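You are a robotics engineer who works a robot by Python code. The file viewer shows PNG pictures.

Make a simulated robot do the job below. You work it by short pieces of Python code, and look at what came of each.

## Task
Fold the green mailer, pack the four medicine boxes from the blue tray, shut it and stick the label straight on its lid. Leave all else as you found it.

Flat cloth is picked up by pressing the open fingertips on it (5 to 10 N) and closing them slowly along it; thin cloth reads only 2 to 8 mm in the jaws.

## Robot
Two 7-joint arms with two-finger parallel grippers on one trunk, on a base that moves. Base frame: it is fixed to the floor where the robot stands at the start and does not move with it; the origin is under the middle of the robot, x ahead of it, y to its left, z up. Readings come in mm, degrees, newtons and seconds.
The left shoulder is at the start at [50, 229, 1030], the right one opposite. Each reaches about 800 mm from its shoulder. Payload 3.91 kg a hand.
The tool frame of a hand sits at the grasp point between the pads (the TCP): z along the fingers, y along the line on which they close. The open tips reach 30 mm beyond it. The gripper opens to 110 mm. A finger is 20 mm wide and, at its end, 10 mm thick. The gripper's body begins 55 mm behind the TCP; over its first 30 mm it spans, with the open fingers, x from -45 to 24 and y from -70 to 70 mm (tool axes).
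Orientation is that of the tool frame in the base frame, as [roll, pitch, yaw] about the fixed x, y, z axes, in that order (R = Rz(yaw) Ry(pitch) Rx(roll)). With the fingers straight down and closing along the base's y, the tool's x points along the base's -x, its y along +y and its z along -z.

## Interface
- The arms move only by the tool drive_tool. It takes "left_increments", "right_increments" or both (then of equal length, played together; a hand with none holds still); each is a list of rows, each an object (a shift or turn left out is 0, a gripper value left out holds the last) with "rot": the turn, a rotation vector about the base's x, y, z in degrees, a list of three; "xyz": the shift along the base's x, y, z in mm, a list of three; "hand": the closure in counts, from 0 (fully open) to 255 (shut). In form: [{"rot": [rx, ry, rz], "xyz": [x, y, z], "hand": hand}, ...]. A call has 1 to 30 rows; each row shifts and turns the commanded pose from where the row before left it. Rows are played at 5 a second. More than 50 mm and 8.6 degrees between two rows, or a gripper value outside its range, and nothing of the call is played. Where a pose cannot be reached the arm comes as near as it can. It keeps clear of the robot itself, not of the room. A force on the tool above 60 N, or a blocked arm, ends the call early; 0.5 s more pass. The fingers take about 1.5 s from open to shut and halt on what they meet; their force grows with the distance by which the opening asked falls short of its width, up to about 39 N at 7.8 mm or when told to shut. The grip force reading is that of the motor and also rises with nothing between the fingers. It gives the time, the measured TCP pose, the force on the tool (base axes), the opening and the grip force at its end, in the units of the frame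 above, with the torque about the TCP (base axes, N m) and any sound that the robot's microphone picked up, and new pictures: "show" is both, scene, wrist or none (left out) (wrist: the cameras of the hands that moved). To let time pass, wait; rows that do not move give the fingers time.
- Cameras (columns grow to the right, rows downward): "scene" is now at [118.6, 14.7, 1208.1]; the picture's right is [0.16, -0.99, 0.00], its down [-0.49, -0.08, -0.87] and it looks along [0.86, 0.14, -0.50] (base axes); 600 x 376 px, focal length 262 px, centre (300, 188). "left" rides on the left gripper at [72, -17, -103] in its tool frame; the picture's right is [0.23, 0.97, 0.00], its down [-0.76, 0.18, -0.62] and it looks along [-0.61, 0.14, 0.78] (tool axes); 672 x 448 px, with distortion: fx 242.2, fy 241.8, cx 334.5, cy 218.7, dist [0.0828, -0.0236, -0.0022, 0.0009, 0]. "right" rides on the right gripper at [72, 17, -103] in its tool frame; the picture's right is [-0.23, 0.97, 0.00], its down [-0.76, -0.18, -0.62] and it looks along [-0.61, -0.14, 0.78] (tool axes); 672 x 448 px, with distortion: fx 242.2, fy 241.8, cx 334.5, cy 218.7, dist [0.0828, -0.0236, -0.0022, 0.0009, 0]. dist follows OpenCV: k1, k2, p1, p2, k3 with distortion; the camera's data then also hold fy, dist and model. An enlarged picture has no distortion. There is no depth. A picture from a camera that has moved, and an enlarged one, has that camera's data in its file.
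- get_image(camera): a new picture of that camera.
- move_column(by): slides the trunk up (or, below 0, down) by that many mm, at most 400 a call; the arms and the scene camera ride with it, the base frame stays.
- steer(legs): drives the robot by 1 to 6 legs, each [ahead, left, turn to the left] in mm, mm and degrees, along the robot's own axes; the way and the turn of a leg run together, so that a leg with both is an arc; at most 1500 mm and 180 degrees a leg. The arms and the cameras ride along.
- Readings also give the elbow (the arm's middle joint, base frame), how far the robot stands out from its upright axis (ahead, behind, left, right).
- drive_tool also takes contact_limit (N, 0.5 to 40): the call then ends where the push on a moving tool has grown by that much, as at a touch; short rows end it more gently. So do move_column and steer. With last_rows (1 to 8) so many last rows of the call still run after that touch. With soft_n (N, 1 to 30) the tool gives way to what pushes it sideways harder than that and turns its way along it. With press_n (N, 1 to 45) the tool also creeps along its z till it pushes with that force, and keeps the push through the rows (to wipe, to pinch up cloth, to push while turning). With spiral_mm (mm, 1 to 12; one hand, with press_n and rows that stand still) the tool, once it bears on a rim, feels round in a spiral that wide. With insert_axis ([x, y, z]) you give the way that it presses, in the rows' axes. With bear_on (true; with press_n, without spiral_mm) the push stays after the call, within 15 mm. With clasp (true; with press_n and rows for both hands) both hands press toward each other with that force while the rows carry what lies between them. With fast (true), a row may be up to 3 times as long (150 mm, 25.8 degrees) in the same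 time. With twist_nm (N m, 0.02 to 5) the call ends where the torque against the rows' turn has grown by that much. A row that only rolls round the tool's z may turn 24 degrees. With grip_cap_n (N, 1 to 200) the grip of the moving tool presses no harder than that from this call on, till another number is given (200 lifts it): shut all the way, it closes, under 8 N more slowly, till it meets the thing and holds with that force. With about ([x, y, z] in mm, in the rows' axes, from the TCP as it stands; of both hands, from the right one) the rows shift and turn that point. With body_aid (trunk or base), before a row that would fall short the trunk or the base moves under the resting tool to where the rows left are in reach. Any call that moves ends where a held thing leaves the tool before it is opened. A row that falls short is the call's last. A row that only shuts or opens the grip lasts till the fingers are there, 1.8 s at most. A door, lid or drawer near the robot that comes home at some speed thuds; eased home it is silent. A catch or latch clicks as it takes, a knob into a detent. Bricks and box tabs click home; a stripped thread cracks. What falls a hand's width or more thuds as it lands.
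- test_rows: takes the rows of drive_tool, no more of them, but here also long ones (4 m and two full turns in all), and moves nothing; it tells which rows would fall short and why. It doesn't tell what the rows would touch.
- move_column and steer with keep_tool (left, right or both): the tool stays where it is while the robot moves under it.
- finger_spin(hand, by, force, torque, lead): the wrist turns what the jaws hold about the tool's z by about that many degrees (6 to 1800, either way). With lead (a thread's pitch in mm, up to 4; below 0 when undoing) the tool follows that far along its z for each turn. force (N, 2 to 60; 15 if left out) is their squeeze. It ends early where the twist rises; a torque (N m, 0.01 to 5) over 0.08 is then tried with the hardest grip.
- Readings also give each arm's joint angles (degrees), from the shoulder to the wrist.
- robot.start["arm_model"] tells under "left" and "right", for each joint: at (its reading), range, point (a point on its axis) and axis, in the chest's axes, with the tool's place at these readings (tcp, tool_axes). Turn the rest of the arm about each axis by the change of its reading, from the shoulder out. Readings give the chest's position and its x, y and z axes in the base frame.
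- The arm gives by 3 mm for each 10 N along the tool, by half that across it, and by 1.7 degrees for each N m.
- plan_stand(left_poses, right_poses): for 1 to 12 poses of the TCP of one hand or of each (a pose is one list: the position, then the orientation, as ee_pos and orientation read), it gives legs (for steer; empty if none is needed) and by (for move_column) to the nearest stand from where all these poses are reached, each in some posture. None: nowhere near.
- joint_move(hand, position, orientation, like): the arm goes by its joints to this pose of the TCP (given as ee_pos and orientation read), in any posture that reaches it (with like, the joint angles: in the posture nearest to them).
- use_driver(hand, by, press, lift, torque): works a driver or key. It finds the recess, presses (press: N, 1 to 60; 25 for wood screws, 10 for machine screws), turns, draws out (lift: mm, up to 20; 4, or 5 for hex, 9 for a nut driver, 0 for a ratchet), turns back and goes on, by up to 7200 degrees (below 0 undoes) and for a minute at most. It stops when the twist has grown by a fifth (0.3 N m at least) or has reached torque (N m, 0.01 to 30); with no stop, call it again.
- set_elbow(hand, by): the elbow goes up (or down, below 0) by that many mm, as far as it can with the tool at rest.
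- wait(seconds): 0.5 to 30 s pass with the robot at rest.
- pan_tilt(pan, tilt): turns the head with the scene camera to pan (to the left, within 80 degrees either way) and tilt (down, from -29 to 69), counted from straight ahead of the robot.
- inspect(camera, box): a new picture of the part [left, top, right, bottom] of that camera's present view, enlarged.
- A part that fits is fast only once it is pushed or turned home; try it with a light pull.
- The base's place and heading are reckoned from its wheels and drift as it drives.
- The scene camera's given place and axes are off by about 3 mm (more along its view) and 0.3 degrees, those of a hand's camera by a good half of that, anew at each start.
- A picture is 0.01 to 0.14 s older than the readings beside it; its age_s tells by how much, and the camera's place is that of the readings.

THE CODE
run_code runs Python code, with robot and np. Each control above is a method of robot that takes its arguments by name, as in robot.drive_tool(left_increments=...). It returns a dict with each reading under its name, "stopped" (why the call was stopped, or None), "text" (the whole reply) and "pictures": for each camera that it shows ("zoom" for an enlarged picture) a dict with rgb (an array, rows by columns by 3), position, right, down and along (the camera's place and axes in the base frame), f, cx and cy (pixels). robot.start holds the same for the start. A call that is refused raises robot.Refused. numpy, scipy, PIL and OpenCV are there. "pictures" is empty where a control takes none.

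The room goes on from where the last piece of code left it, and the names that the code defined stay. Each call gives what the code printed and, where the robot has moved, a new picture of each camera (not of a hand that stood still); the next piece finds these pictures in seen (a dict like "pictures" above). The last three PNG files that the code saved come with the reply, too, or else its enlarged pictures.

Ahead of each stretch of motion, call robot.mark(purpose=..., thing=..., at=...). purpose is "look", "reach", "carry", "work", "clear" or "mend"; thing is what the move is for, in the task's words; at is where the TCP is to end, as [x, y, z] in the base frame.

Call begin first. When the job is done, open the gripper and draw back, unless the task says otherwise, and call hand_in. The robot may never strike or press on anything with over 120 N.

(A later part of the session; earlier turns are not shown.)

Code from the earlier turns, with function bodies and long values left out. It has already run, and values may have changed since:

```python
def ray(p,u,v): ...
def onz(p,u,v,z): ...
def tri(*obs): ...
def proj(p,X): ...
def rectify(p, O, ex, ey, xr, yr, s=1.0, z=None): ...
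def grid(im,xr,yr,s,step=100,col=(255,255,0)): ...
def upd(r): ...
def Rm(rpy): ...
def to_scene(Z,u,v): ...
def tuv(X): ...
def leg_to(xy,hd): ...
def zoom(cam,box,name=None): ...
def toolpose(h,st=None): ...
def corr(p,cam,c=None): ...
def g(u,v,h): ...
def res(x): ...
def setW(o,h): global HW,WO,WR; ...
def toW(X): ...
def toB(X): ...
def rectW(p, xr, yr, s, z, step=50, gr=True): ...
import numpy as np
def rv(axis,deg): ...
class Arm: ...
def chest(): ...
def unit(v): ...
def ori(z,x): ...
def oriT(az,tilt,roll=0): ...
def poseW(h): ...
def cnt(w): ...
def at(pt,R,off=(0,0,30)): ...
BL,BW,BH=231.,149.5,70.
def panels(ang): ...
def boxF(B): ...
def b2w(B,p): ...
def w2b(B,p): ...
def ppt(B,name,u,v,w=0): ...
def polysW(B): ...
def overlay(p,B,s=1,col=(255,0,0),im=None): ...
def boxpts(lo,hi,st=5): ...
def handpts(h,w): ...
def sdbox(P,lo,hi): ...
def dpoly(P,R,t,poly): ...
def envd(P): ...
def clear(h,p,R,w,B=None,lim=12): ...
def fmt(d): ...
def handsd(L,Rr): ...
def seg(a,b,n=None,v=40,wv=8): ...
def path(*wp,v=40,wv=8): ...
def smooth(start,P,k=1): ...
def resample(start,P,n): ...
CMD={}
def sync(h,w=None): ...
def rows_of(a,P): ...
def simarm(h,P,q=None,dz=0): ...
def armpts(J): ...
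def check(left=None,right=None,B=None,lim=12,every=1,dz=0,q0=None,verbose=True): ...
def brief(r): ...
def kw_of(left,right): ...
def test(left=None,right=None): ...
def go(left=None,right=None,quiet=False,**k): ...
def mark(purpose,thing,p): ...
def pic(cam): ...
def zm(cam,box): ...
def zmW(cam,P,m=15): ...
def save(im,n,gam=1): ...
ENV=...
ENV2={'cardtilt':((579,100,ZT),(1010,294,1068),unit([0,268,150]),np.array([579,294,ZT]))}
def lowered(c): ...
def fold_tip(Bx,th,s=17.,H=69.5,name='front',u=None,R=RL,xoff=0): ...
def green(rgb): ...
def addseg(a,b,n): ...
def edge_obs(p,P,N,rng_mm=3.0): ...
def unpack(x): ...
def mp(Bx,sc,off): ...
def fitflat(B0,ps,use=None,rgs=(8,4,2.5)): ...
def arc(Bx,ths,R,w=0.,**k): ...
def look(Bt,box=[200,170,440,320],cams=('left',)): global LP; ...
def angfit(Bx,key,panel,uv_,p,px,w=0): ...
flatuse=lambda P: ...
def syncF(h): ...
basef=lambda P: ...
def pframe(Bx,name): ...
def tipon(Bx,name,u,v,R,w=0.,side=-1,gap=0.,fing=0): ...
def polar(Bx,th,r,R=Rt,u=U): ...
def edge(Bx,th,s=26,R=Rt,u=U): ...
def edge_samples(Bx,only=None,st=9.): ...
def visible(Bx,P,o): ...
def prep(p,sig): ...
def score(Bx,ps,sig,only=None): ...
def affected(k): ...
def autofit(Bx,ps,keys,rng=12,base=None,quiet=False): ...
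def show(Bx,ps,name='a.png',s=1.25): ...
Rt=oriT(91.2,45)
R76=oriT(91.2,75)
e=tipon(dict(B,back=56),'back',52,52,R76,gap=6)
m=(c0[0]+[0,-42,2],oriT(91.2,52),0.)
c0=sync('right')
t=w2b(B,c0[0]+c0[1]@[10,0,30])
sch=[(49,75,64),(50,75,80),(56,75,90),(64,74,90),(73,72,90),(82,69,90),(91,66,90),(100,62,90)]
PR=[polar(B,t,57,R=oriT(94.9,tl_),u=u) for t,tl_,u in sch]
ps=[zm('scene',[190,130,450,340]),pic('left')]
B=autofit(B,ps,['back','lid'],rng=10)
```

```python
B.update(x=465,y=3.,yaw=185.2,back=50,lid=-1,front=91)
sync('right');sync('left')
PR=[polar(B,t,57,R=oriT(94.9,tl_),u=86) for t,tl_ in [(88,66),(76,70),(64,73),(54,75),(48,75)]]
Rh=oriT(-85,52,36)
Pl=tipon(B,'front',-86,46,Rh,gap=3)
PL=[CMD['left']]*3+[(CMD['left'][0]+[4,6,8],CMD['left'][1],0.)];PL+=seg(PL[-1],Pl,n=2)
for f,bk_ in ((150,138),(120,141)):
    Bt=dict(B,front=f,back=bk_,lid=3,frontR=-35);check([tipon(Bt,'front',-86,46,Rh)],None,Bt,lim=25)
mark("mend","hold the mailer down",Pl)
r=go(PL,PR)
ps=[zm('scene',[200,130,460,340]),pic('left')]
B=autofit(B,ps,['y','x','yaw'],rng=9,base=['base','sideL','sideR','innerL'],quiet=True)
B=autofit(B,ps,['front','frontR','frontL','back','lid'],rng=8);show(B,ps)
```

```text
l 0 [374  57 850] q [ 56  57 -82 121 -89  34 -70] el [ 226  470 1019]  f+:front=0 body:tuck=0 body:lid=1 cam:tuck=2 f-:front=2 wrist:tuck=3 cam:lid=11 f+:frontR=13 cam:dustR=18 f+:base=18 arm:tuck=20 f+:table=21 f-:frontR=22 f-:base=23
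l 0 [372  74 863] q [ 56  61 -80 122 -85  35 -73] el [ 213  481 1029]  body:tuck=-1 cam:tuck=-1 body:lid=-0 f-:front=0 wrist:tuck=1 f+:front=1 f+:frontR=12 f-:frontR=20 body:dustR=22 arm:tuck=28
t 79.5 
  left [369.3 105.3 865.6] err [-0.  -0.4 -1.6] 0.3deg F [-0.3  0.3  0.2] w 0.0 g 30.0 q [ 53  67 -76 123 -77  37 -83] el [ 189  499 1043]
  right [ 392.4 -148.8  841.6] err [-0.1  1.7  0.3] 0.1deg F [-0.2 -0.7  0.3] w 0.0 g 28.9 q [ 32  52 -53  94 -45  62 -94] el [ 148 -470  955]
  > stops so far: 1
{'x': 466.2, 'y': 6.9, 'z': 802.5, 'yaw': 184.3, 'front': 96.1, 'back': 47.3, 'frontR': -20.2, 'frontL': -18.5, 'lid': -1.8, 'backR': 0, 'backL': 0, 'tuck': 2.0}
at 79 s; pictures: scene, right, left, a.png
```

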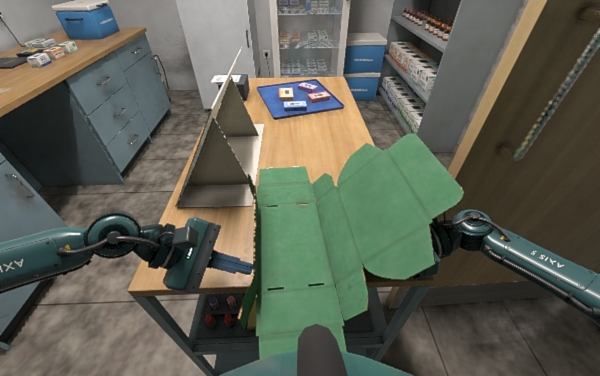

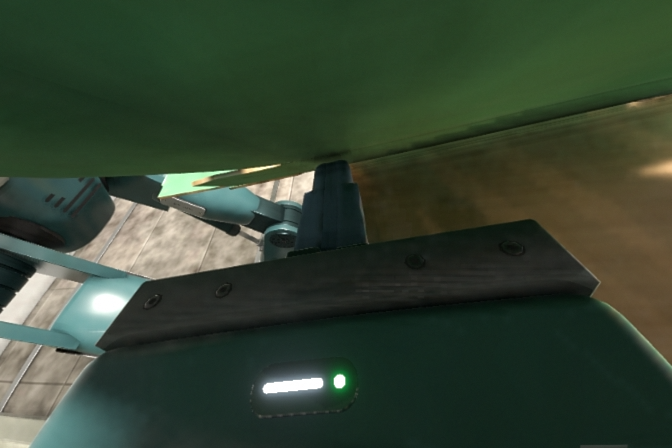

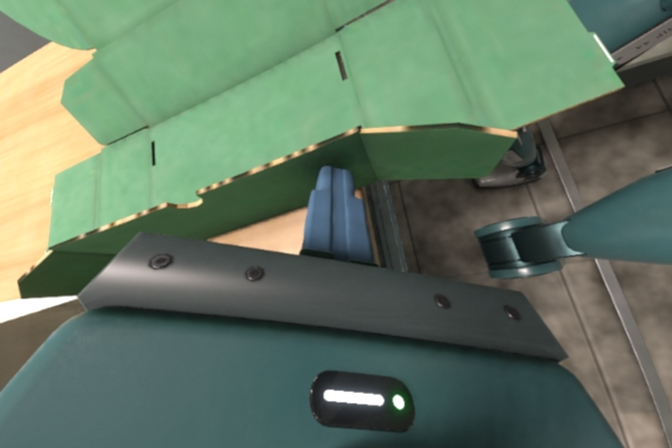

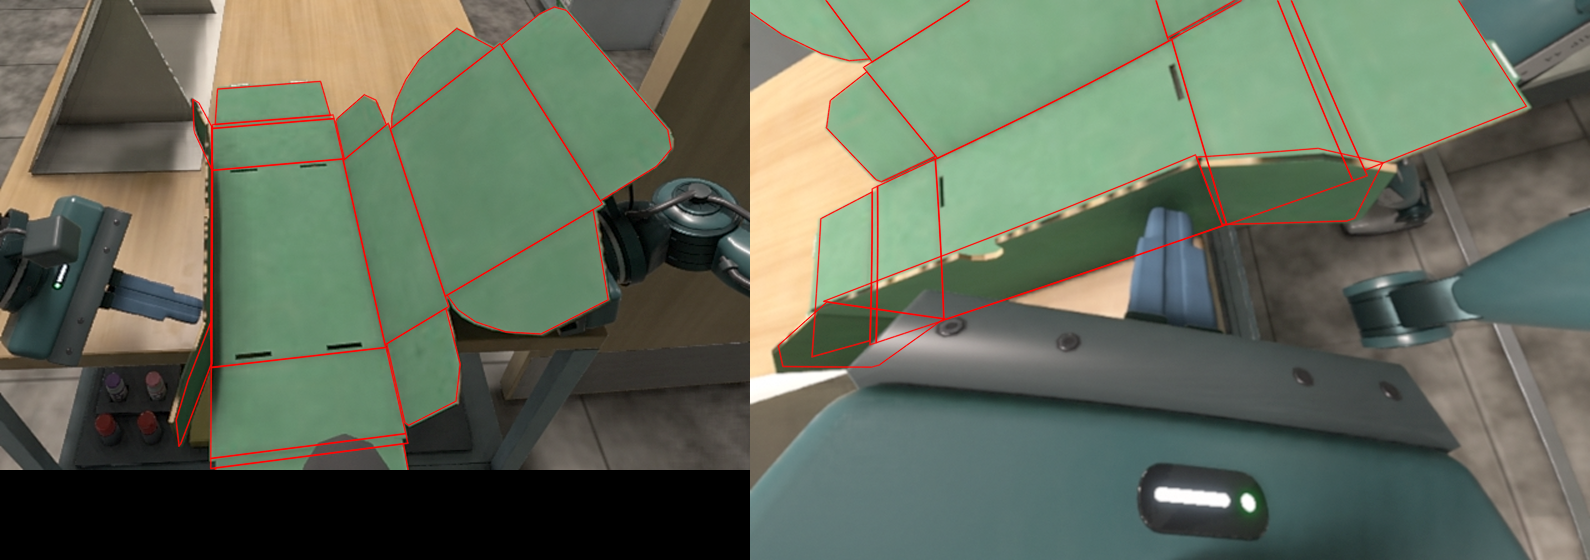

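```python
B['front']=95.
Bt=dict(B,front=149,back=134,lid=3,frontR=-35)
for tl_,ro,az in ((58,36,-85),(60,25,-85),(58,30,-75),(55,40,-70),(62,20,-70)):
    P=tipon(Bt,'front',-88,42,oriT(az,tl_,ro));print(tl_,ro,az,fmt(clear('left',*P,Bt,30)))
```

```text
58 36 -85 f+:front=0 cam:tuck=1 f-:front=3 f+:frontR=12 f+:base=17 f+:table=19 f-:frontR=21 f-:base=22 cam:lid=23 body:table=23 body:lid=24 f-:table=24 body:tuck=26 f+:sideR=30
60 25 -85 cam:tuck=-0 f+:front=0 f-:front=2 f+:frontR=14 f+:base=17 f+:table=20 f-:base=21 f-:frontR=23 f-:table=24 cam:lid=26 body:table=27 f+:sideR=28
58 30 -75 f+:front=0 cam:tuck=1 f-:front=3 f+:frontR=13 f+:base=17 f+:table=20 cam:lid=21 f-:base=22 f-:frontR=22 f-:table=24 f+:sideR=28 cam:dustR=28 body:frontR=29
55 40 -70 f+:front=0 f-:front=4 cam:tuck=11 f+:frontR=11 cam:lid=17 f+:base=17 f+:table=20 f-:frontR=21 body:lid=21 f-:base=22 body:tuck=22 cam:dustR=23 body:frontR=24 f-:table=25 f+:sideR=29
62 20 -70 cam:tuck=-0 f+:front=-0 f-:front=3 f+:frontR=15 f+:base=18 f+:table=21 f-:base=21 body:frontR=22 f-:table=24 f-:frontR=25 f+:sideR=27 cam:lid=27
at 79 s; pictures: none, as the robot has not moved
```

```python
Rh2=oriT(-72,57,42);sync('left');sync('right')
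Rs=[R for _,R,_ in seg((np.zeros(3),Rh,0),(np.zeros(3),Rh2,0),n=4)]+[Rh2]*4
PL=[tipon(dict(B,front=f),'front',-86,r_,R) for (f,r_),R in zip([(98,46),(110,45),(122,44),(133,43),(142,42),(149,42),(154,42),(154,42)],Rs)]
mark("mend","hold the mailer down",PL[-1])
r=go(PL,None)
ps=[zm('scene',[200,130,460,340]),pic('left')]
B=autofit(dict(B,front=146,y=B['y']-5),ps,['y','x','yaw'],rng=12,base=['base','sideL','sideR','innerL'],quiet=True)
B=autofit(B,ps,['front','frontR','frontL','back','lid'],rng=12);show(B,ps)
```

```text
t 81.2 
  left [371.2  67.  847.4] err [1.7 1.6 1.7] 0.6deg F [0.6 1.9 4. ] w 0.0 g 29.8 q [  49   62  -81  127 -115   23  -50] el [ 198  485 1016]
  right [ 392.2 -149.   841.6] err [-0.1 -0.1  0. ] 0.3deg F [ 0.6 -0.4 -0.7] w 0.0 g 29.3 q [ 33  52 -53  94 -45  62 -93] el [ 145 -470  953]
  > stops so far: 1
{'x': 471.0, 'y': -4.9, 'z': 802.5, 'yaw': 185.0, 'front': 136.8, 'back': 56.9, 'frontR': -20.2, 'frontL': -21.7, 'lid': -3.0, 'backR': 0, 'backL': 0, 'tuck': 2.0}
at 81 s; pictures: scene, left, a.png
```

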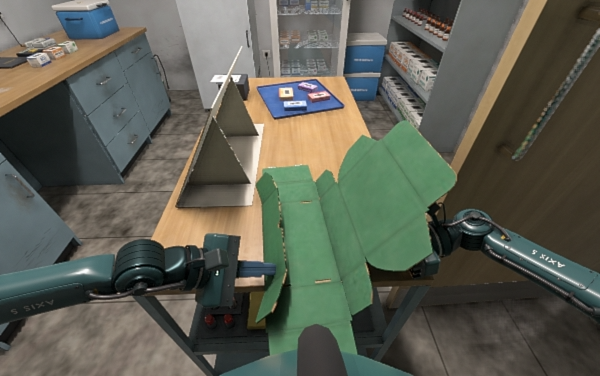

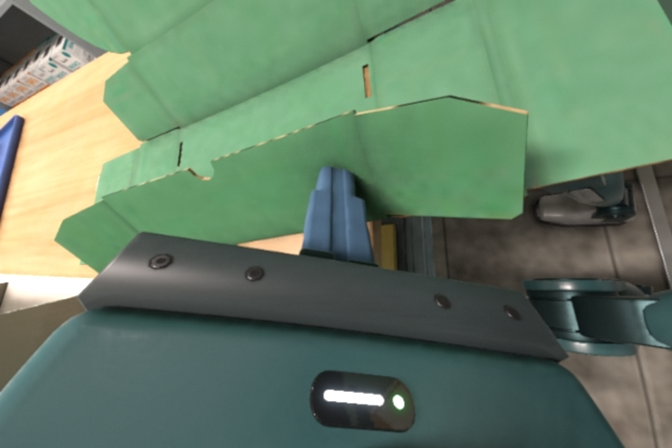

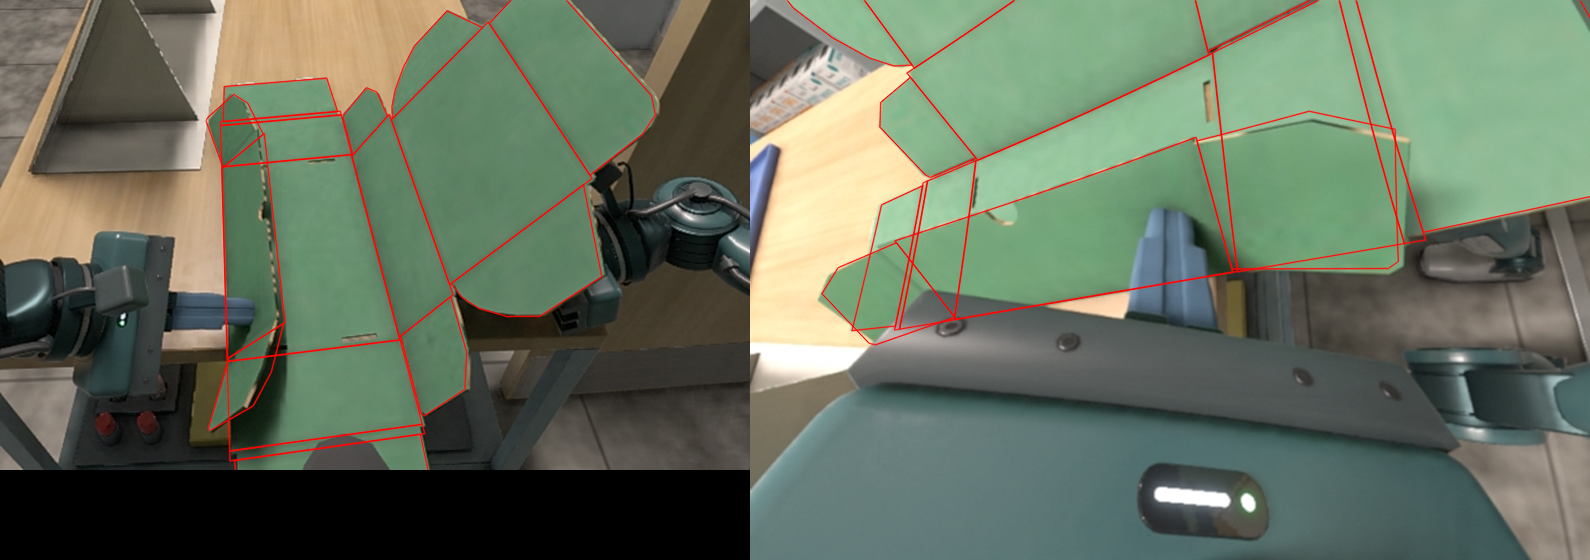

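```python
l0=CMD['left'];mark("mend","hold the mailer down",l0)
r=go([(l0[0]+[0.3,-2.5,-4],l0[1],0.),(l0[0]+[0.5,-5,-8.5],l0[1],0.),(l0[0]+[0.5,-5,-8.5],l0[1],0.)],None)
c0=sync('right');t=w2b(B,c0[0]+c0[1]@[10,0,30]);print(t,np.hypot(t[1]-BW/2,t[2]),np.degrees(np.arctan2(t[2],t[1]-BW/2)))
p,R=poseW('left');print(w2b(B,p+R@[0,0,30]))
sch=[(62,75,53),(71,73,55),(81,70,56),(91,66,57),(101,62,57),(110,57,57),(118,53,57),(124,50,57)]
PR=[polar(B,t,r_,R=oriT(95,tl_),u=90) for t,tl_,r_ in sch]
if r['left_wrist_force'][2]>5.5:
    mark("work","fold over the back wall",PR[-1])
    r=go(None,PR)
ps=[zm('scene',[190,130,450,340]),pic('left')]
B=autofit(dict(B,back=122,front=146,lid=2),ps,['y','x','yaw'],rng=6,base=['base','sideL','sideR','innerL'],quiet=True)
B=autofit(B,ps,['back','lid','front'],rng=10);show(B,ps)
```

```text
t 82.2 
  left [371.6  61.8 842.3] err [1.5 1.4 5.1] 0.7deg F [-2.   1.8  9.1] w 0.0 g 30.6 q [  48   61  -81  126 -116   22  -50] el [ 200  482 1007]
  right [ 392.  -149.   841.7] err [-0.4 -0.1  0.1] 0.2deg F [ 0.3 -1.4 -1.3] w 0.0 g 29.4 q [ 33  52 -53  94 -45  62 -93] el [ 145 -470  953]
  > stops so far: 1
[ 91.3 105.1  41. ] 51.04732985997367 53.509232636525994
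[ 87.5 -50.4  23.7]
t 84.4 
  left [371.7  61.9 842.2] err [1.6 1.6 5. ] 0.7deg F [-1.4  2.2  8.7] w 0.0 g 30.0 q [  48   61  -81  126 -116   22  -50] el [ 200  482 1007]
  right [389.9 -87.4 863.1] err [ 2.1 -0.6  0.3] 0.2deg F [ 1.  -3.2  0.8] w 0.0 g 28.3 q [ 53  49 -69 109 -76  55 -55] el [ 205 -460  993]
  > stops so far: 1
{'x': 472.0, 'y': -4.9, 'z': 802.5, 'yaw': 185.1, 'front': 137.7, 'back': 121.7, 'frontR': -20.2, 'frontL': -21.7, 'lid': -2.0, 'backR': 0, 'backL': 0, 'tuck': 2.0}
at 84 s; pictures: scene, right, left, a.png
```

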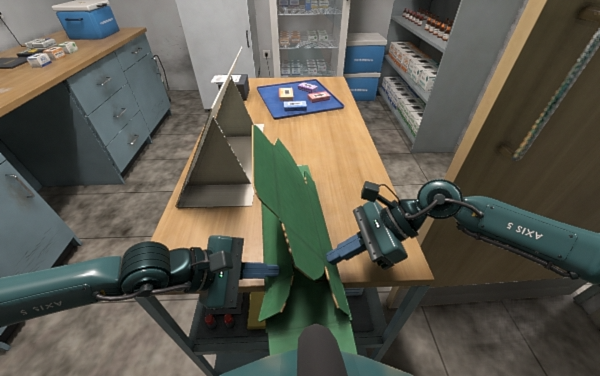

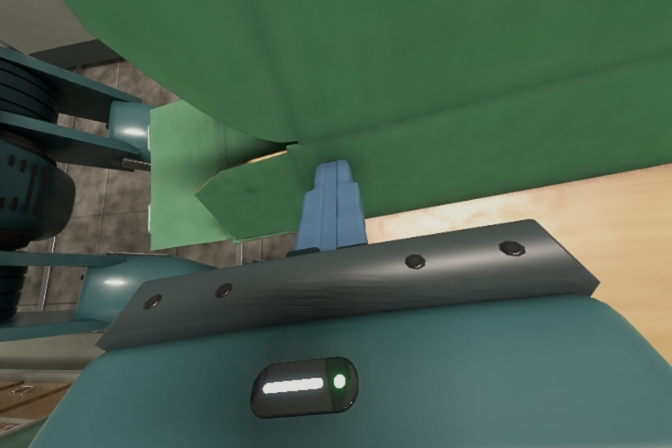

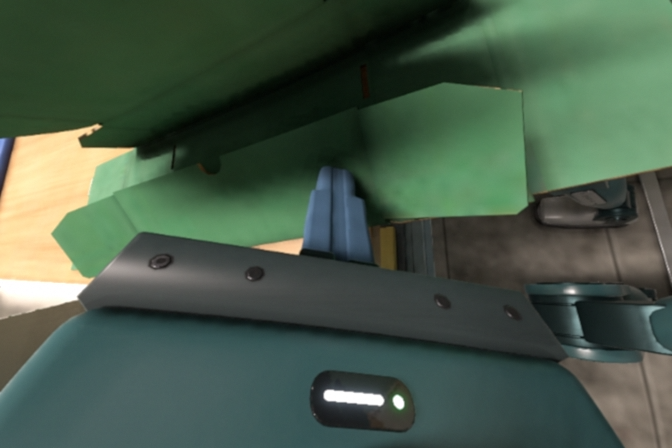

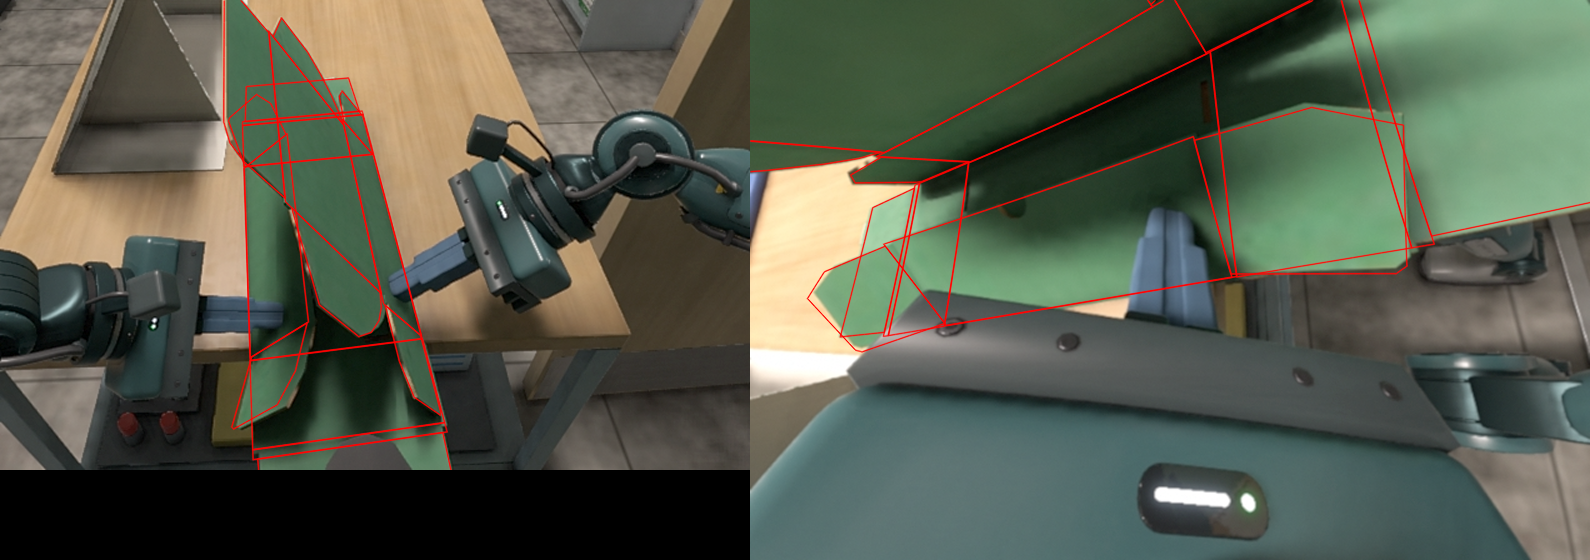

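```python
sch=[(130,48,57),(135,45,57),(138,43,57),(141,42,57),(143,41,57),(144,41,57),(144,41,57)]
PR=[polar(B,t,r_,R=oriT(95,tl_),u=90) for t,tl_,r_ in sch]
l0=CMD['left'];byW=boxF(B)[0][:,1]
PL=[l0,(l0[0]-byW*4+[0,0,5],l0[1],0.),(l0[0]-byW*12+[0,0,8],l0[1],0.),(l0[0]-byW*22+[0,0,7],l0[1],0.),(l0[0]-byW*31+[0,0,3],l0[1],0.),(l0[0]-byW*34+[0,0,1],l0[1],0.)]
mark("work","fold over the back wall",PR[-1])
r=go(PL,PR)
ps=[zm('scene',[190,130,450,340]),pic('right'),pic('left')]
B=autofit(dict(B,back=140,front=100,lid=1),ps,['back','y','x','yaw','lid','front','backR'],rng=8);show(B,ps[:2])
```

```text
t 85.8 
  left [367.2  96.9 838.8] err [0.1 2.7 0.6] 0.4deg F [ 0.5  0.6 -0.1] w 0.0 g 30.7 q [  50   67  -84  126 -103   19  -64] el [ 180  500 1033]
  right [388.  -71.2 858.1] err [ 0.6 -1.2  4. ] 0.6deg F [ 0.5 -1.4  6.6] w 0.0 g 29.5 q [ 58  45 -74 111 -86  58 -43] el [ 229 -447 1000]
  > stops so far: 1
{'x': 472.8, 'y': -3.0, 'z': 802.5, 'yaw': 185.5, 'front': 89.9, 'back': 138.7, 'frontR': -20.2, 'frontL': -21.7, 'lid': -1.9, 'backR': -1.9, 'backL': 0, 'tuck': 2.0}
at 86 s; pictures: scene, right, left, a.png
```

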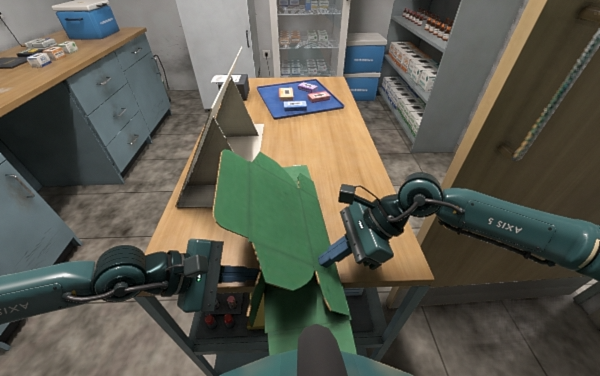

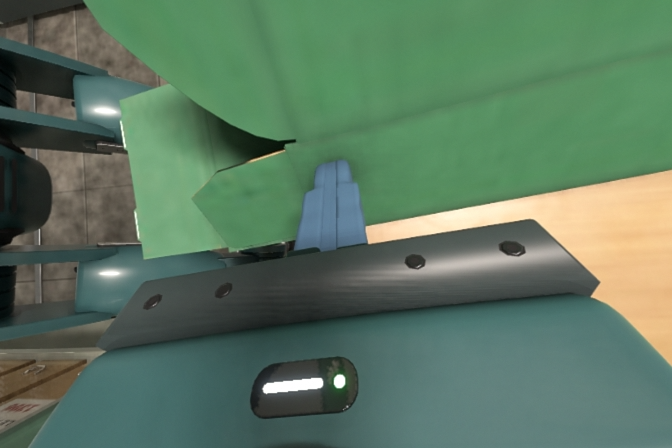

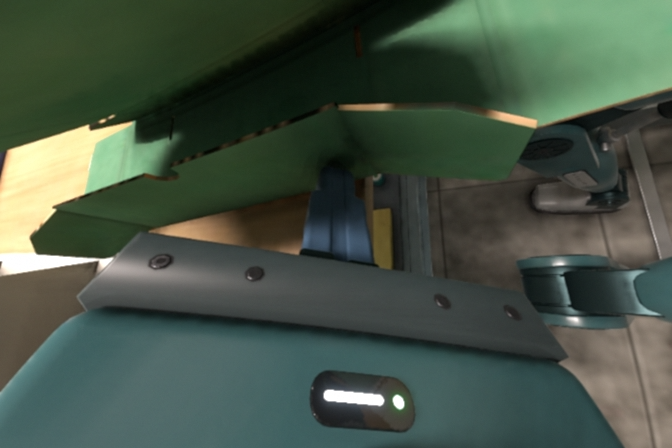

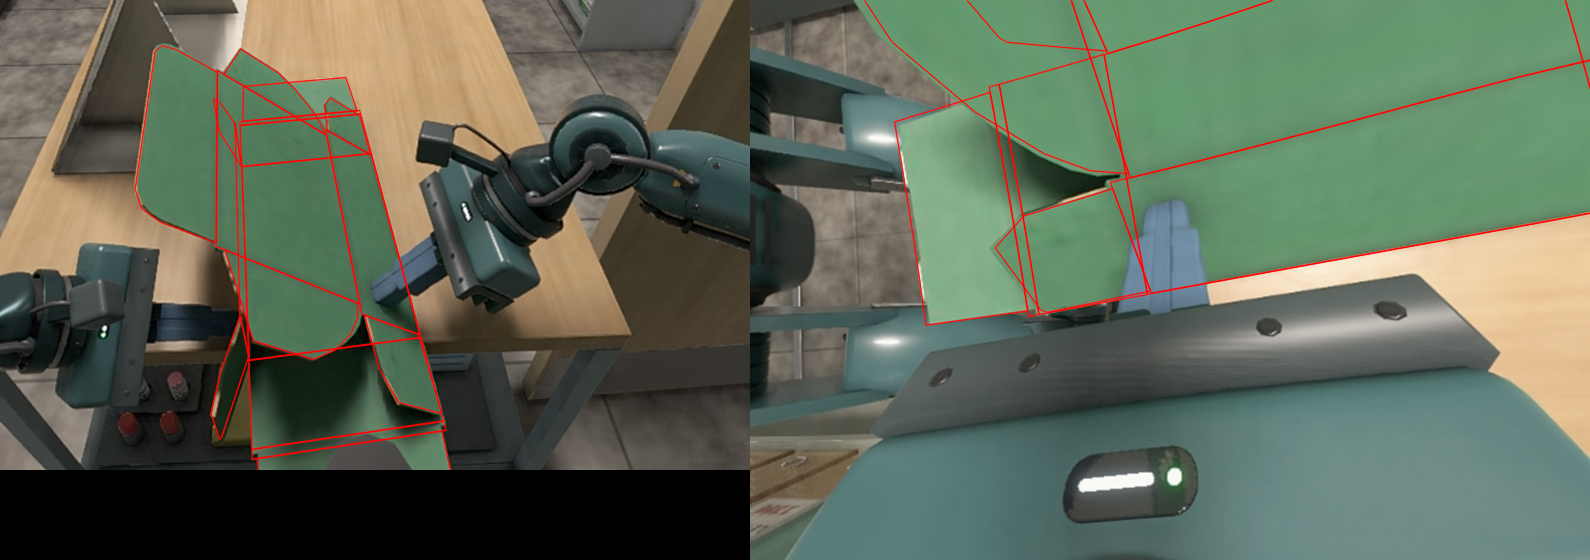

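```python
for i in range(3):
    r=upd(robot.wait(seconds=3));print(r['time_s'],np.array(r['right_wrist_force'])@WR,[l for l in r['text'].split('\n') if 'mean' in l],poseW('right')[0])
```

```text
88.9 [ 0.2 -0.9  5.8] ['left_mean force: [-0.12, -0.03, -0.17]', 'right_mean force: [1.37, -0.16, 5.92]'] [389.9 -70.7 857.1]
91.9 [ 1.7 -1.2  5.4] ['left_mean force: [0.03, 0.0, -0.07]', 'right_mean force: [1.37, 0.17, 5.25]'] [389.8 -70.7 857. ]
94.9 [ 0.8 -0.6  5. ] ['left_mean force: [-0.06, 0.17, -0.06]', 'right_mean force: [1.13, 0.08, 5.21]'] [389.8 -70.7 856.9]
at 95 s; pictures: scene
```

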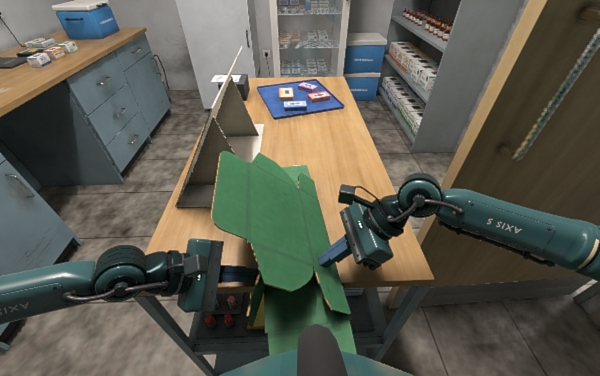

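```python
RR=lambda tl_,az=90: oriT(az,tl_,-90)   # right hand: camera toward the robot
RLh=lambda tl_,az=-90: oriT(az,tl_,90)
print(RR(55).round(2),RLh(55).round(2))
sch=[(132,46),(118,53),(104,60),(90,66),(76,70)]
PR=[polar(B,t,56,R=oriT(95,tl_),u=90) for t,tl_ in sch]
stb=(np.array([400,-400,905.]),RR(52),0.)
m=(PR[-1][0]+[0,-70,15],oriT(95,68,-15),0.)
PR+=smooth(PR[-1],path(PR[-1],m,stb,wv=8.3))
Bs=[dict(B,back=t) for t,_ in sch]+[dict(B,back=70)]
check(None,PR,Bs,lim=8,every=4)
mark("clear","mailer back wall",stb)
r=go(None,PR)
ps=[zm('scene',[200,110,470,340]),pic('left'),pic('right')]
B=autofit(dict(B,back=76,front=92),ps,['y','x','yaw'],rng=5,base=['base','sideL','sideR','innerL'],quiet=True)
B=autofit(B,ps,['back','lid','front','frontR','frontL','backR'],rng=12);show(B,ps[:2])
```

```text
[[-1.   0.   0. ]
 [ 0.   0.6  0.8]
 [ 0.   0.8 -0.6]] [[-1.  -0.   0. ]
 [-0.   0.6 -0.8]
 [ 0.  -0.8 -0.6]]
r 0 [389 -79 859] q [ 56  47 -71 110 -81  56 -49] el [ 219 -454  997]  f-:back=0 f+:back=1
r 1 [391 -92 863] q [ 51  50 -68 108 -72  54 -59] el [ 201 -464  991]  f-:back=0 f+:back=1
r 2 [ 392 -106  864] q [ 47  52 -64 105 -63  54 -70] el [ 184 -471  983]  f-:back=0 f+:back=1
r 3 [ 393 -120  862] q [ 42  53 -61 102 -55  56 -79] el [ 171 -473  975]  f-:back=0 f+:back=1
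r 4 [ 395 -133  857] q [ 39  53 -58  99 -49  58 -86] el [ 162 -474  969]  f-:back=0 f+:back=1
r 6 [ 395 -200  871] q [  37   60  -52   97  -46   67 -104] el [ 139 -496  990]  arm:chandle=21
r 7 [ 395 -225  876] q [  37   62  -50   95  -46   71 -112] el [ 134 -501  998]  arm:chandle=18
r 8 [ 396 -247  879] q [  37   63  -49   94  -47   74 -120] el [ 130 -505 1004]  arm:chandle=16
r 9 [ 396 -269  883] q [  37   65  -47   92  -48   77 -128] el [ 125 -509 1010]  arm:chandle=14
r 10 [ 397 -291  887] q [  37   66  -45   91  -48   80 -137] el [ 121 -513 1016]  arm:chandle=12
r 11 [ 398 -313  890] q [  37   67  -44   89  -49   82 -146] el [ 117 -516 1022]  arm:chandle=10
r 12 [ 398 -334  894] q [  37   69  -42   87  -50   84 -155] el [ 113 -519 1027]  arm:chandle=8
r 13 [ 399 -356  898] q [  35   69  -39   85  -52   87 -163] el [ 108 -521 1029]  arm:chandle=6
r 14 [ 399 -378  901] q [  30   68  -29   83  -56   91 -171] el [ 104 -518 1018]  arm:chandle=4
r 15 [ 400 -400  905] q [  22   47    6   81  -81  113 -172] el [ 125 -465  933]  arm:chandle=19
t 98.8 
  left [367.5  96.8 838.8] err [0.5 2.6 0.6] 0.4deg F [-0.9 -1.1  0. ] w 0.0 g 30.2 q [  50   67  -84  126 -103   19  -63] el [ 180  499 1029]
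  right [ 399.9 -400.1  905.3] err [-0.1 -0.1  0.3] 0.5deg F [ 0.6 -0.   0.5] w 0.0 g 29.4 q [  23   50    4   80  -79  112 -172] el [ 125 -470  940]
  > stops so far: 1
{'x': 472.5, 'y': -2.2, 'z': 802.5, 'yaw': 185.4, 'front': 93.2, 'back': 78.0, 'frontR': -22.2, 'frontL': -20.9, 'lid': -2.3, 'backR': -0.3, 'backL': 0, 'tuck': 2.0}
at 99 s; pictures: scene, right, a.png
```

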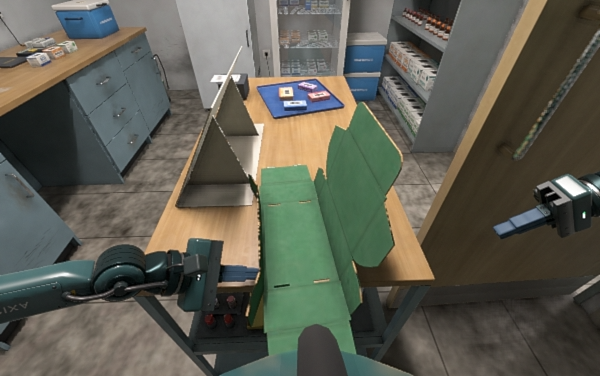

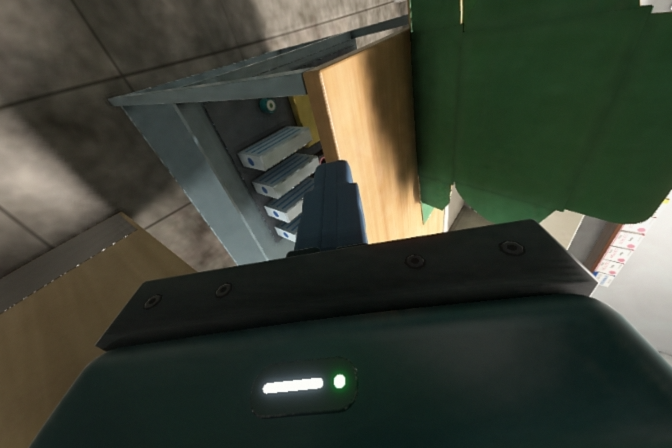

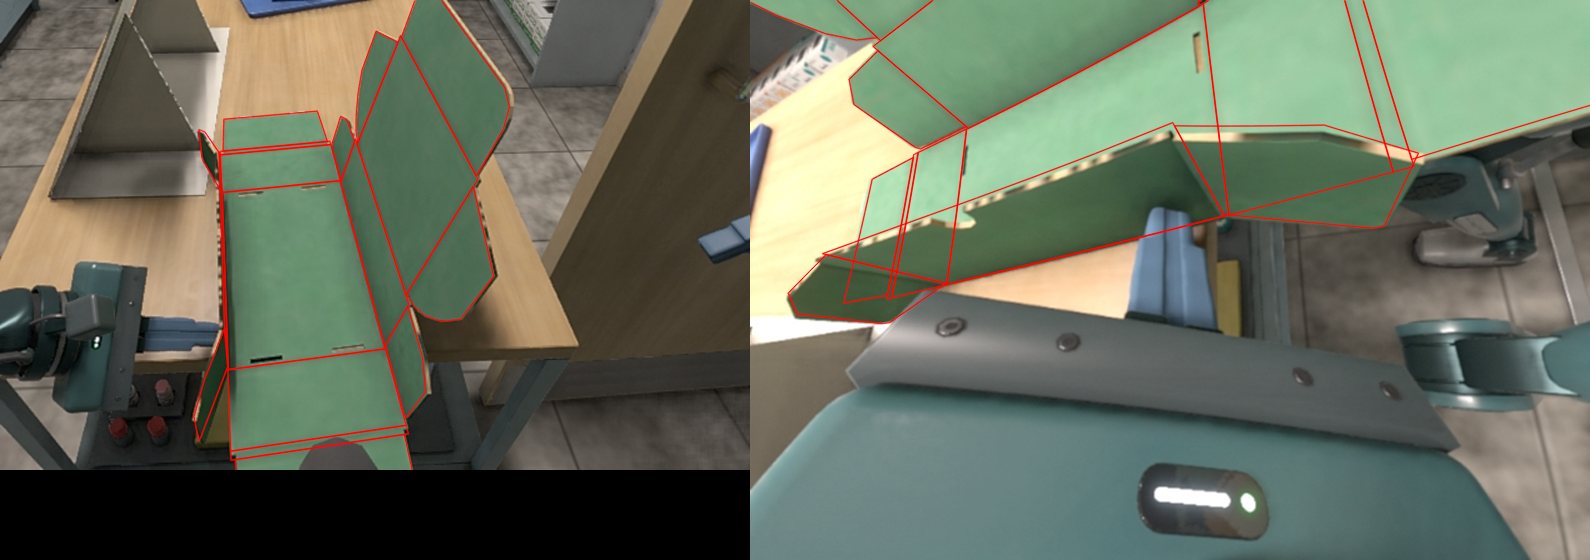

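```python
B['front']=91.;sync('left');sync('right')
ENV['pelvis']=((-150,-135,600),(112,135,1000))
def gripfront(Bx,bx=-20,h=45,w=0.):
    Rb,tb=boxF(Bx);R=ori([0,0,-1],-Rb[:,0]);return (b2w(Bx,[bx,-BW/2-1.25,h]),R,w)
g0=gripfront(B,w=30.);g1=(g0[0]+[0,0,68],g0[1],30.)
l0=CMD['left'];m=(l0[0]+[15,28,55],seg(l0,g1,n=4)[0][1],15.)
PL=smooth(l0,path(l0,m,g1,v=30))+seg(g1,g0,n=3)
q=check(PL,None,B,lim=12,every=4)
keys=[(472.5,-2.2,185.4),(468,-60,188),(452,-112,198),(425,-135,213),(405,-135,230),(400,-120,246),(405,-90,260),(410,-62,270)]
Bs=[]
for a_,b_ in zip(keys[:-1],keys[1:]):
    for s in (1/3,2/3,1): k=np.array(a_)+(np.array(b_)-a_)*s;Bs.append(dict(B,x=k[0],y=k[1],yaw=k[2],z=802.5+3))
PLr=[gripfront(b) for b in Bs]
for i,b in enumerate(Bs):
    P=np.vstack([np.linspace(Q[j],Q[(j+1)%len(Q)],8) for Q in polysW(b).values() for j in range(len(Q))])
    d={k:v for k,v in envd(P).items() if k!='table' and v<40};d.update({'R'+k:v for k,v in clear('right',*CMD['right'],b,30).items()})
    if d: print(i,fmt(d))
check(PLr,None,None,lim=20,every=4,q0=q)
```

```text
l 0 [371 104 853] q [  49   69  -79  130 -115   23  -43] el [ 174  504 1034]  f-:front=8 f+:front=10
l 3 [384 122 891] q [  50   69  -69  137 -126   43   -7] el [ 175  505 1040]  
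l 7 [417 108 901] q [  57   53  -66  131 -126   74   26] el [ 244  455 1014]  f+:front=12
l 8 [425 104 903] q [  59   49  -65  128 -124   80   33] el [ 262  439 1011]  f+:front=9
l 9 [434 100 905] q [  60   45  -65  124 -122   86   39] el [ 277  422 1010]  f+:front=7
l 10 [442  96 906] q [  62   41  -65  120 -120   91   45] el [ 292  405 1010]  f+:front=5
l 11 [451  92 908] q [  64   37  -65  115 -118   95   50] el [ 304  389 1011]  f+:front=4
l 12 [460  88 910] q [  66   34  -65  110 -115   98   55] el [ 315  373 1015]  f+:front=6
l 13 [468  84 912] q [  68   31  -66  105 -112  101   61] el [ 326  359 1022]  f+:front=8
l 14 [477  79 914] q [  71   28  -67   99 -109  102   66] el [ 335  345 1031]  cam:card=3
l 15 [485  75 916] q [  73   26  -69   92 -105  103   70] el [ 343  332 1041]  cam:card=-8
l 16 [485  75 893] q [  71   26  -70   92 -107  101   70] el [ 339  333 1029]  cam:card=-8
l 17 [485  75 870] q [  68   26  -71   92 -109   99   69] el [ 336  333 1018]  cam:card=-8
l 18 [485  75 848] q [  66   26  -72   91 -111   97   68] el [ 332  332 1007]  cam:card=-8
0 card=3 cardfoot=10
1 card=20 cardfoot=23
2 card=37 cardfoot=39
8 card=34 cardfoot=35
9 card=17 cardfoot=18
10 card=21 cardfoot=22
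11 card=29 cardfoot=30
12 card=26 cardfoot=27
13 card=20 cardfoot=21
14 card=12 cardfoot=13
15 card=25 cardfoot=26
l 0 [483  56 850] q [  67   23  -72   89 -111   98   71] el [ 337  317 1008]  cam:card=-4
l 1 [480  37 850] q [  67   20  -73   88 -112   98   73] el [ 342  302 1008]  cam:card=10
l 3 [467   1 850] q [  68   15  -74   87 -112   98   81] el [ 347  275 1007]  
l 7 [416 -51 850] q [  67    8  -77   91 -113   99  108] el [ 348  239 1000]  
l 11 [360 -71 850] q [  66    6  -80   98 -113  101  141] el [346 226 993]  
l 15 [337 -66 850] q [  64    6  -79  103 -114  103  165] el [341 229 983]  
l 19 [334 -47 850] q [  49    5  -66  107 -128  115  172] el [301 227 920] IKERR 3 1 
l 20 [334 -42 850] q [  47    5  -64  108 -129  115  172] el [295 228 913] IKERR 8 4
at 99 s; pictures: none, as the robot has not moved
```

```python
def envd(P):
    o={k:sdbox(P,*b).min() for k,b in ENV.items()}
    if 'cardtilt' in ENV2:
        lo,hi,n,c=ENV2['cardtilt'];s=(P-c)@n
        o['card']=min(np.maximum(sdbox(P,lo,hi),np.abs(s+2)-4).min(),np.maximum(sdbox(P,(lo[0]+72,lo[1],lo[2]),hi),s).min())
    return o
def gripfront(Bx,bx=-42,h=45,w=0.):
    Rb,tb=boxF(Bx);R=ori([0,0,-1],Rb[:,0]);return (b2w(Bx,[bx,-BW/2-1.25,h]),R,w)
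g0=gripfront(B,w=30.);g1=(g0[0]+[0,0,72],g0[1],30.)
m=(l0[0]+[20,30,70],seg(l0,g1,n=3)[0][1],15.)
PL=smooth(l0,path(l0,m,g1,v=30))+seg(g1,g0,n=3)
q=check(PL,None,B,lim=10,every=4)
keys=[(472.5,-2.2,185.4),(466,-62,187),(450,-116,197),(422,-140,213),(400,-140,230),(396,-125,246),(402,-95,260),(410,-62,270)]
Bs=[]
for a_,b_ in zip(keys[:-1],keys[1:]):
    for s in (1/3,2/3,1): k=np.array(a_)+(np.array(b_)-a_)*s;Bs.append(dict(B,x=k[0],y=k[1],yaw=k[2],z=802.5+3))
PLr=[gripfront(b) for b in Bs]
for i,b in enumerate(Bs):
    P=np.vstack([np.linspace(Q[j],Q[(j+1)%len(Q)],8) for Q in polysW(b).values() for j in range(len(Q))])
    d={k:v for k,v in envd(P).items() if k!='table' and v<30};d.update({'R'+k:v for k,v in clear('right',*CMD['right'],b,30).items()})
    if d: print(i,fmt(d))
check(PLr,None,None,lim=20,every=4,q0=q);test(PL)
```

```text
l 0 [373 104 856] q [ 56  68 -84 127 -95  27 -70] el [ 186  502 1044]  f-:front=7
l 3 [391 123 905] q [ 70  65 -80 124 -85  52 -82] el [ 213  494 1069]  
l 7 [456  99 915] q [ 82  43 -83 104 -87  78 -96] el [ 308  413 1085]  
l 11 [507  77 896] q [  86   27  -90   87  -93   88 -112] el [ 352  335 1097]  arm:card=22
l 12 [507  77 872] q [  84   26  -91   86  -95   86 -112] el [ 351  333 1086]  arm:card=20
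l 13 [507  77 848] q [  82   26  -92   85  -97   83 -112] el [ 350  331 1075]  arm:card=20
0 cardfoot=11 card=15
1 cardfoot=26 card=29
9 cardfoot=23
10 cardfoot=28
13 cardfoot=27
14 cardfoot=19
15 cardfoot=30
l 0 [504  58 850] q [  82   23  -92   84  -97   84 -110] el [ 355  317 1075]  arm:card=31
l 3 [488   2 850] q [  82   15  -92   81  -97   84 -100] el [ 365  274 1072]  
l 7 [433 -45 850] q [ 81  10 -92  88 -99  86 -71] el [ 367  247 1066]  
l 11 [369 -59 850] q [  79    9  -92   99 -102   88  -37] el [ 365  241 1056]  
l 15 [340 -50 850] q [  77   10  -92  106 -103   90  -11] el [ 363  249 1047]  
l 19 [334 -27 850] q [  76   15  -91  111 -104   91    5] el [ 359  273 1042]  
l 20 [334 -20 850] q [  76   16  -91  112 -105   91    8] el [ 358  280 1041]  
every row is in reach
at 99 s; pictures: scene
```

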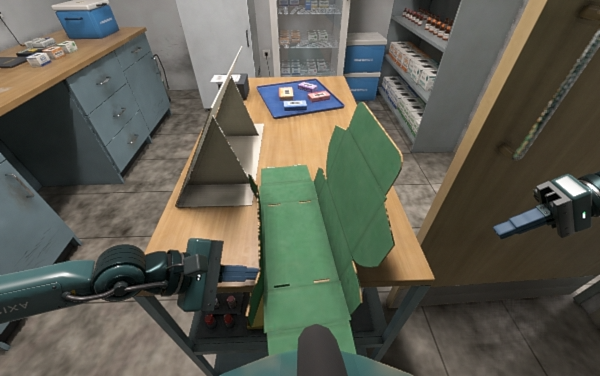

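```python
GB=-34
g0=gripfront(B,GB,w=30.);g1=(g0[0]+[0,0,72],g0[1],30.)
m=(l0[0]+[18,34,70],seg(l0,g1,n=3)[0][1],15.)
PL=smooth(l0,path(l0,m,g1,v=30))+seg(g1,g0,n=3)
mark("reach","mailer front wall",g0)
r=go(PL,None)
ps=[zm('scene',[200,110,470,340]),pic('left')]
B=autofit(B,ps,['y','x','yaw'],rng=4,base=['base','sideL','sideR','innerL'],quiet=True)
B=autofit(B,ps,['back','front'],rng=5);print(w2b(B,poseW('left')[0]));show(B,ps[:2])
```

```text
t 102.2 
  left [500.9  75.  848.7] err [ 1.8 -1.7  1.2] 0.4deg F [ 0.2  0.4 -0.4] w 30.4 g 0.1 q [  82   26  -93   86  -97   83 -111] el [ 350  331 1078]
  right [ 399.8 -400.3  905.2] err [-0.1 -0.2 -0.1] 0.3deg F [ 0.2 -0.1  0.7] w 0.0 g 29.0 q [  22   50    4   80  -79  111 -172] el [ 123 -471  943]
  > stops so far: 1
{'x': 471.0, 'y': -1.7, 'z': 802.5, 'yaw': 185.6, 'front': 96.8, 'back': 77.8, 'frontR': -22.2, 'frontL': -20.9, 'lid': -2.3, 'backR': -0.3, 'backL': 0, 'tuck': 2.0}
[-37.3 -73.4  46.2]
at 102 s; pictures: scene, left, a.png
```

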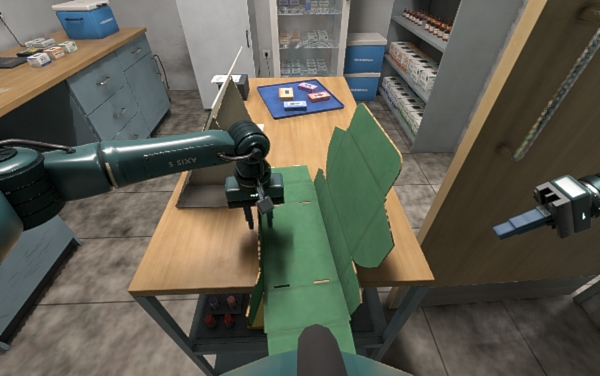

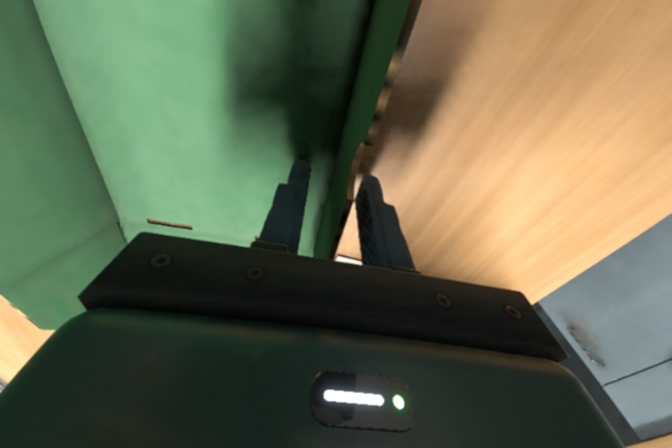

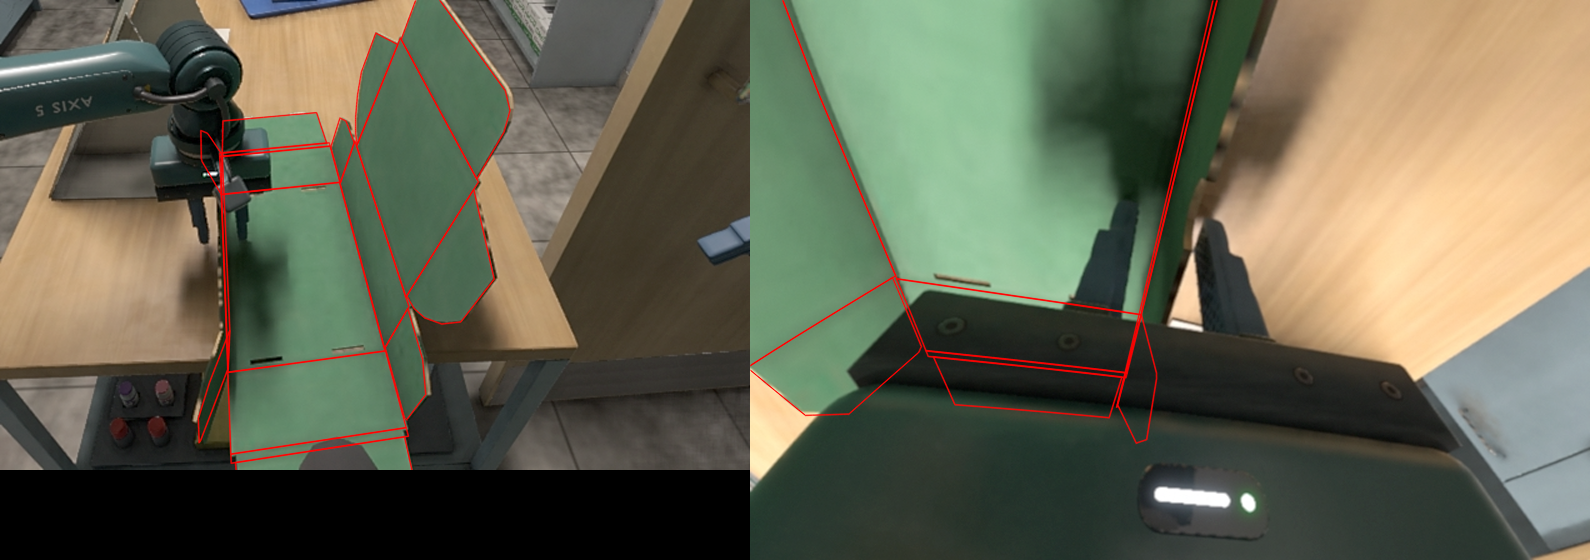

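```python
B['front']=90.
l0=sync('left');mark("reach","mailer front wall",l0)
r=go([(l0[0],l0[1],0.)],None,grip_cap_n=30)
PLr=[gripfront(b,-37.3,46.2) for b in Bs]
PLr=smooth(CMD['left'],PLr)
e=PLr[-1];PLr.append((e[0]+[0,0,-3],e[1],0.))
print(PLr[0][0]-CMD['left'][0])
mark("carry","green mailer",PLr[-1])
r=go(PLr,None)
B=dict(Bs[-1],z=802.5,front=90.)
ps=[zm('scene',[160,110,470,340]),pic('left'),pic('right')]
B=autofit(B,ps,['y','x','yaw'],rng=5,base=['base','sideL','sideR','innerL','innerR'],quiet=True)
B=autofit(B,ps,['back','lid','frontR','frontL'],rng=6);print(w2b(B,poseW('left')[0]));show(B,[ps[0],ps[2]])
```

```text
t 103.6 
  left [501.1  75.  848.8] err [ 0.1 -0.   0.1] 0.1deg F [-0.7 -0.2  0.1] w 2.4 g 38.4 q [  82   26  -93   86  -97   83 -111] el [ 350  331 1078]
  right [ 399.7 -400.2  905.3] err [-0.1 -0.1  0. ] 0.3deg F [-0.6  0.2 -0.8] w 0.0 g 28.8 q [  22   50    4   80  -79  111 -172] el [ 123 -471  943]
  > left_mean force: [0.29, -0.07, -0.31]
  > right_mean force: [-0.14, -0.03, -0.01]
  > stops so far: 1
[ -1.7 -18.2   2.2]
t 108.4 
  left [334.4 -24.  848.1] err [ 0.4  0.7 -0.6] 0.2deg F [-0.2 -0.2  1.3] w 2.6 g 39.2 q [  75   15  -91  111 -105   90    9] el [ 357  275 1041]
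  right [ 399.7 -400.1  905.4] err [-0.1  0.   0.1] 0.3deg F [0.  0.3 0.9] w 0.0 g 29.2 q [  22   50    4   80  -79  111 -172] el [ 123 -471  943]
  > stops so far: 1
{'x': 408.8, 'y': -59.8, 'z': 802.5, 'yaw': 270.1, 'front': 90.0, 'back': 77.4, 'frontR': -20.8, 'frontL': -20.9, 'lid': -2.5, 'backR': -0.3, 'backL': 0, 'tuck': 2.0}
[-35.9 -74.4  45.6]
at 108 s; pictures: scene, left, a.png
```

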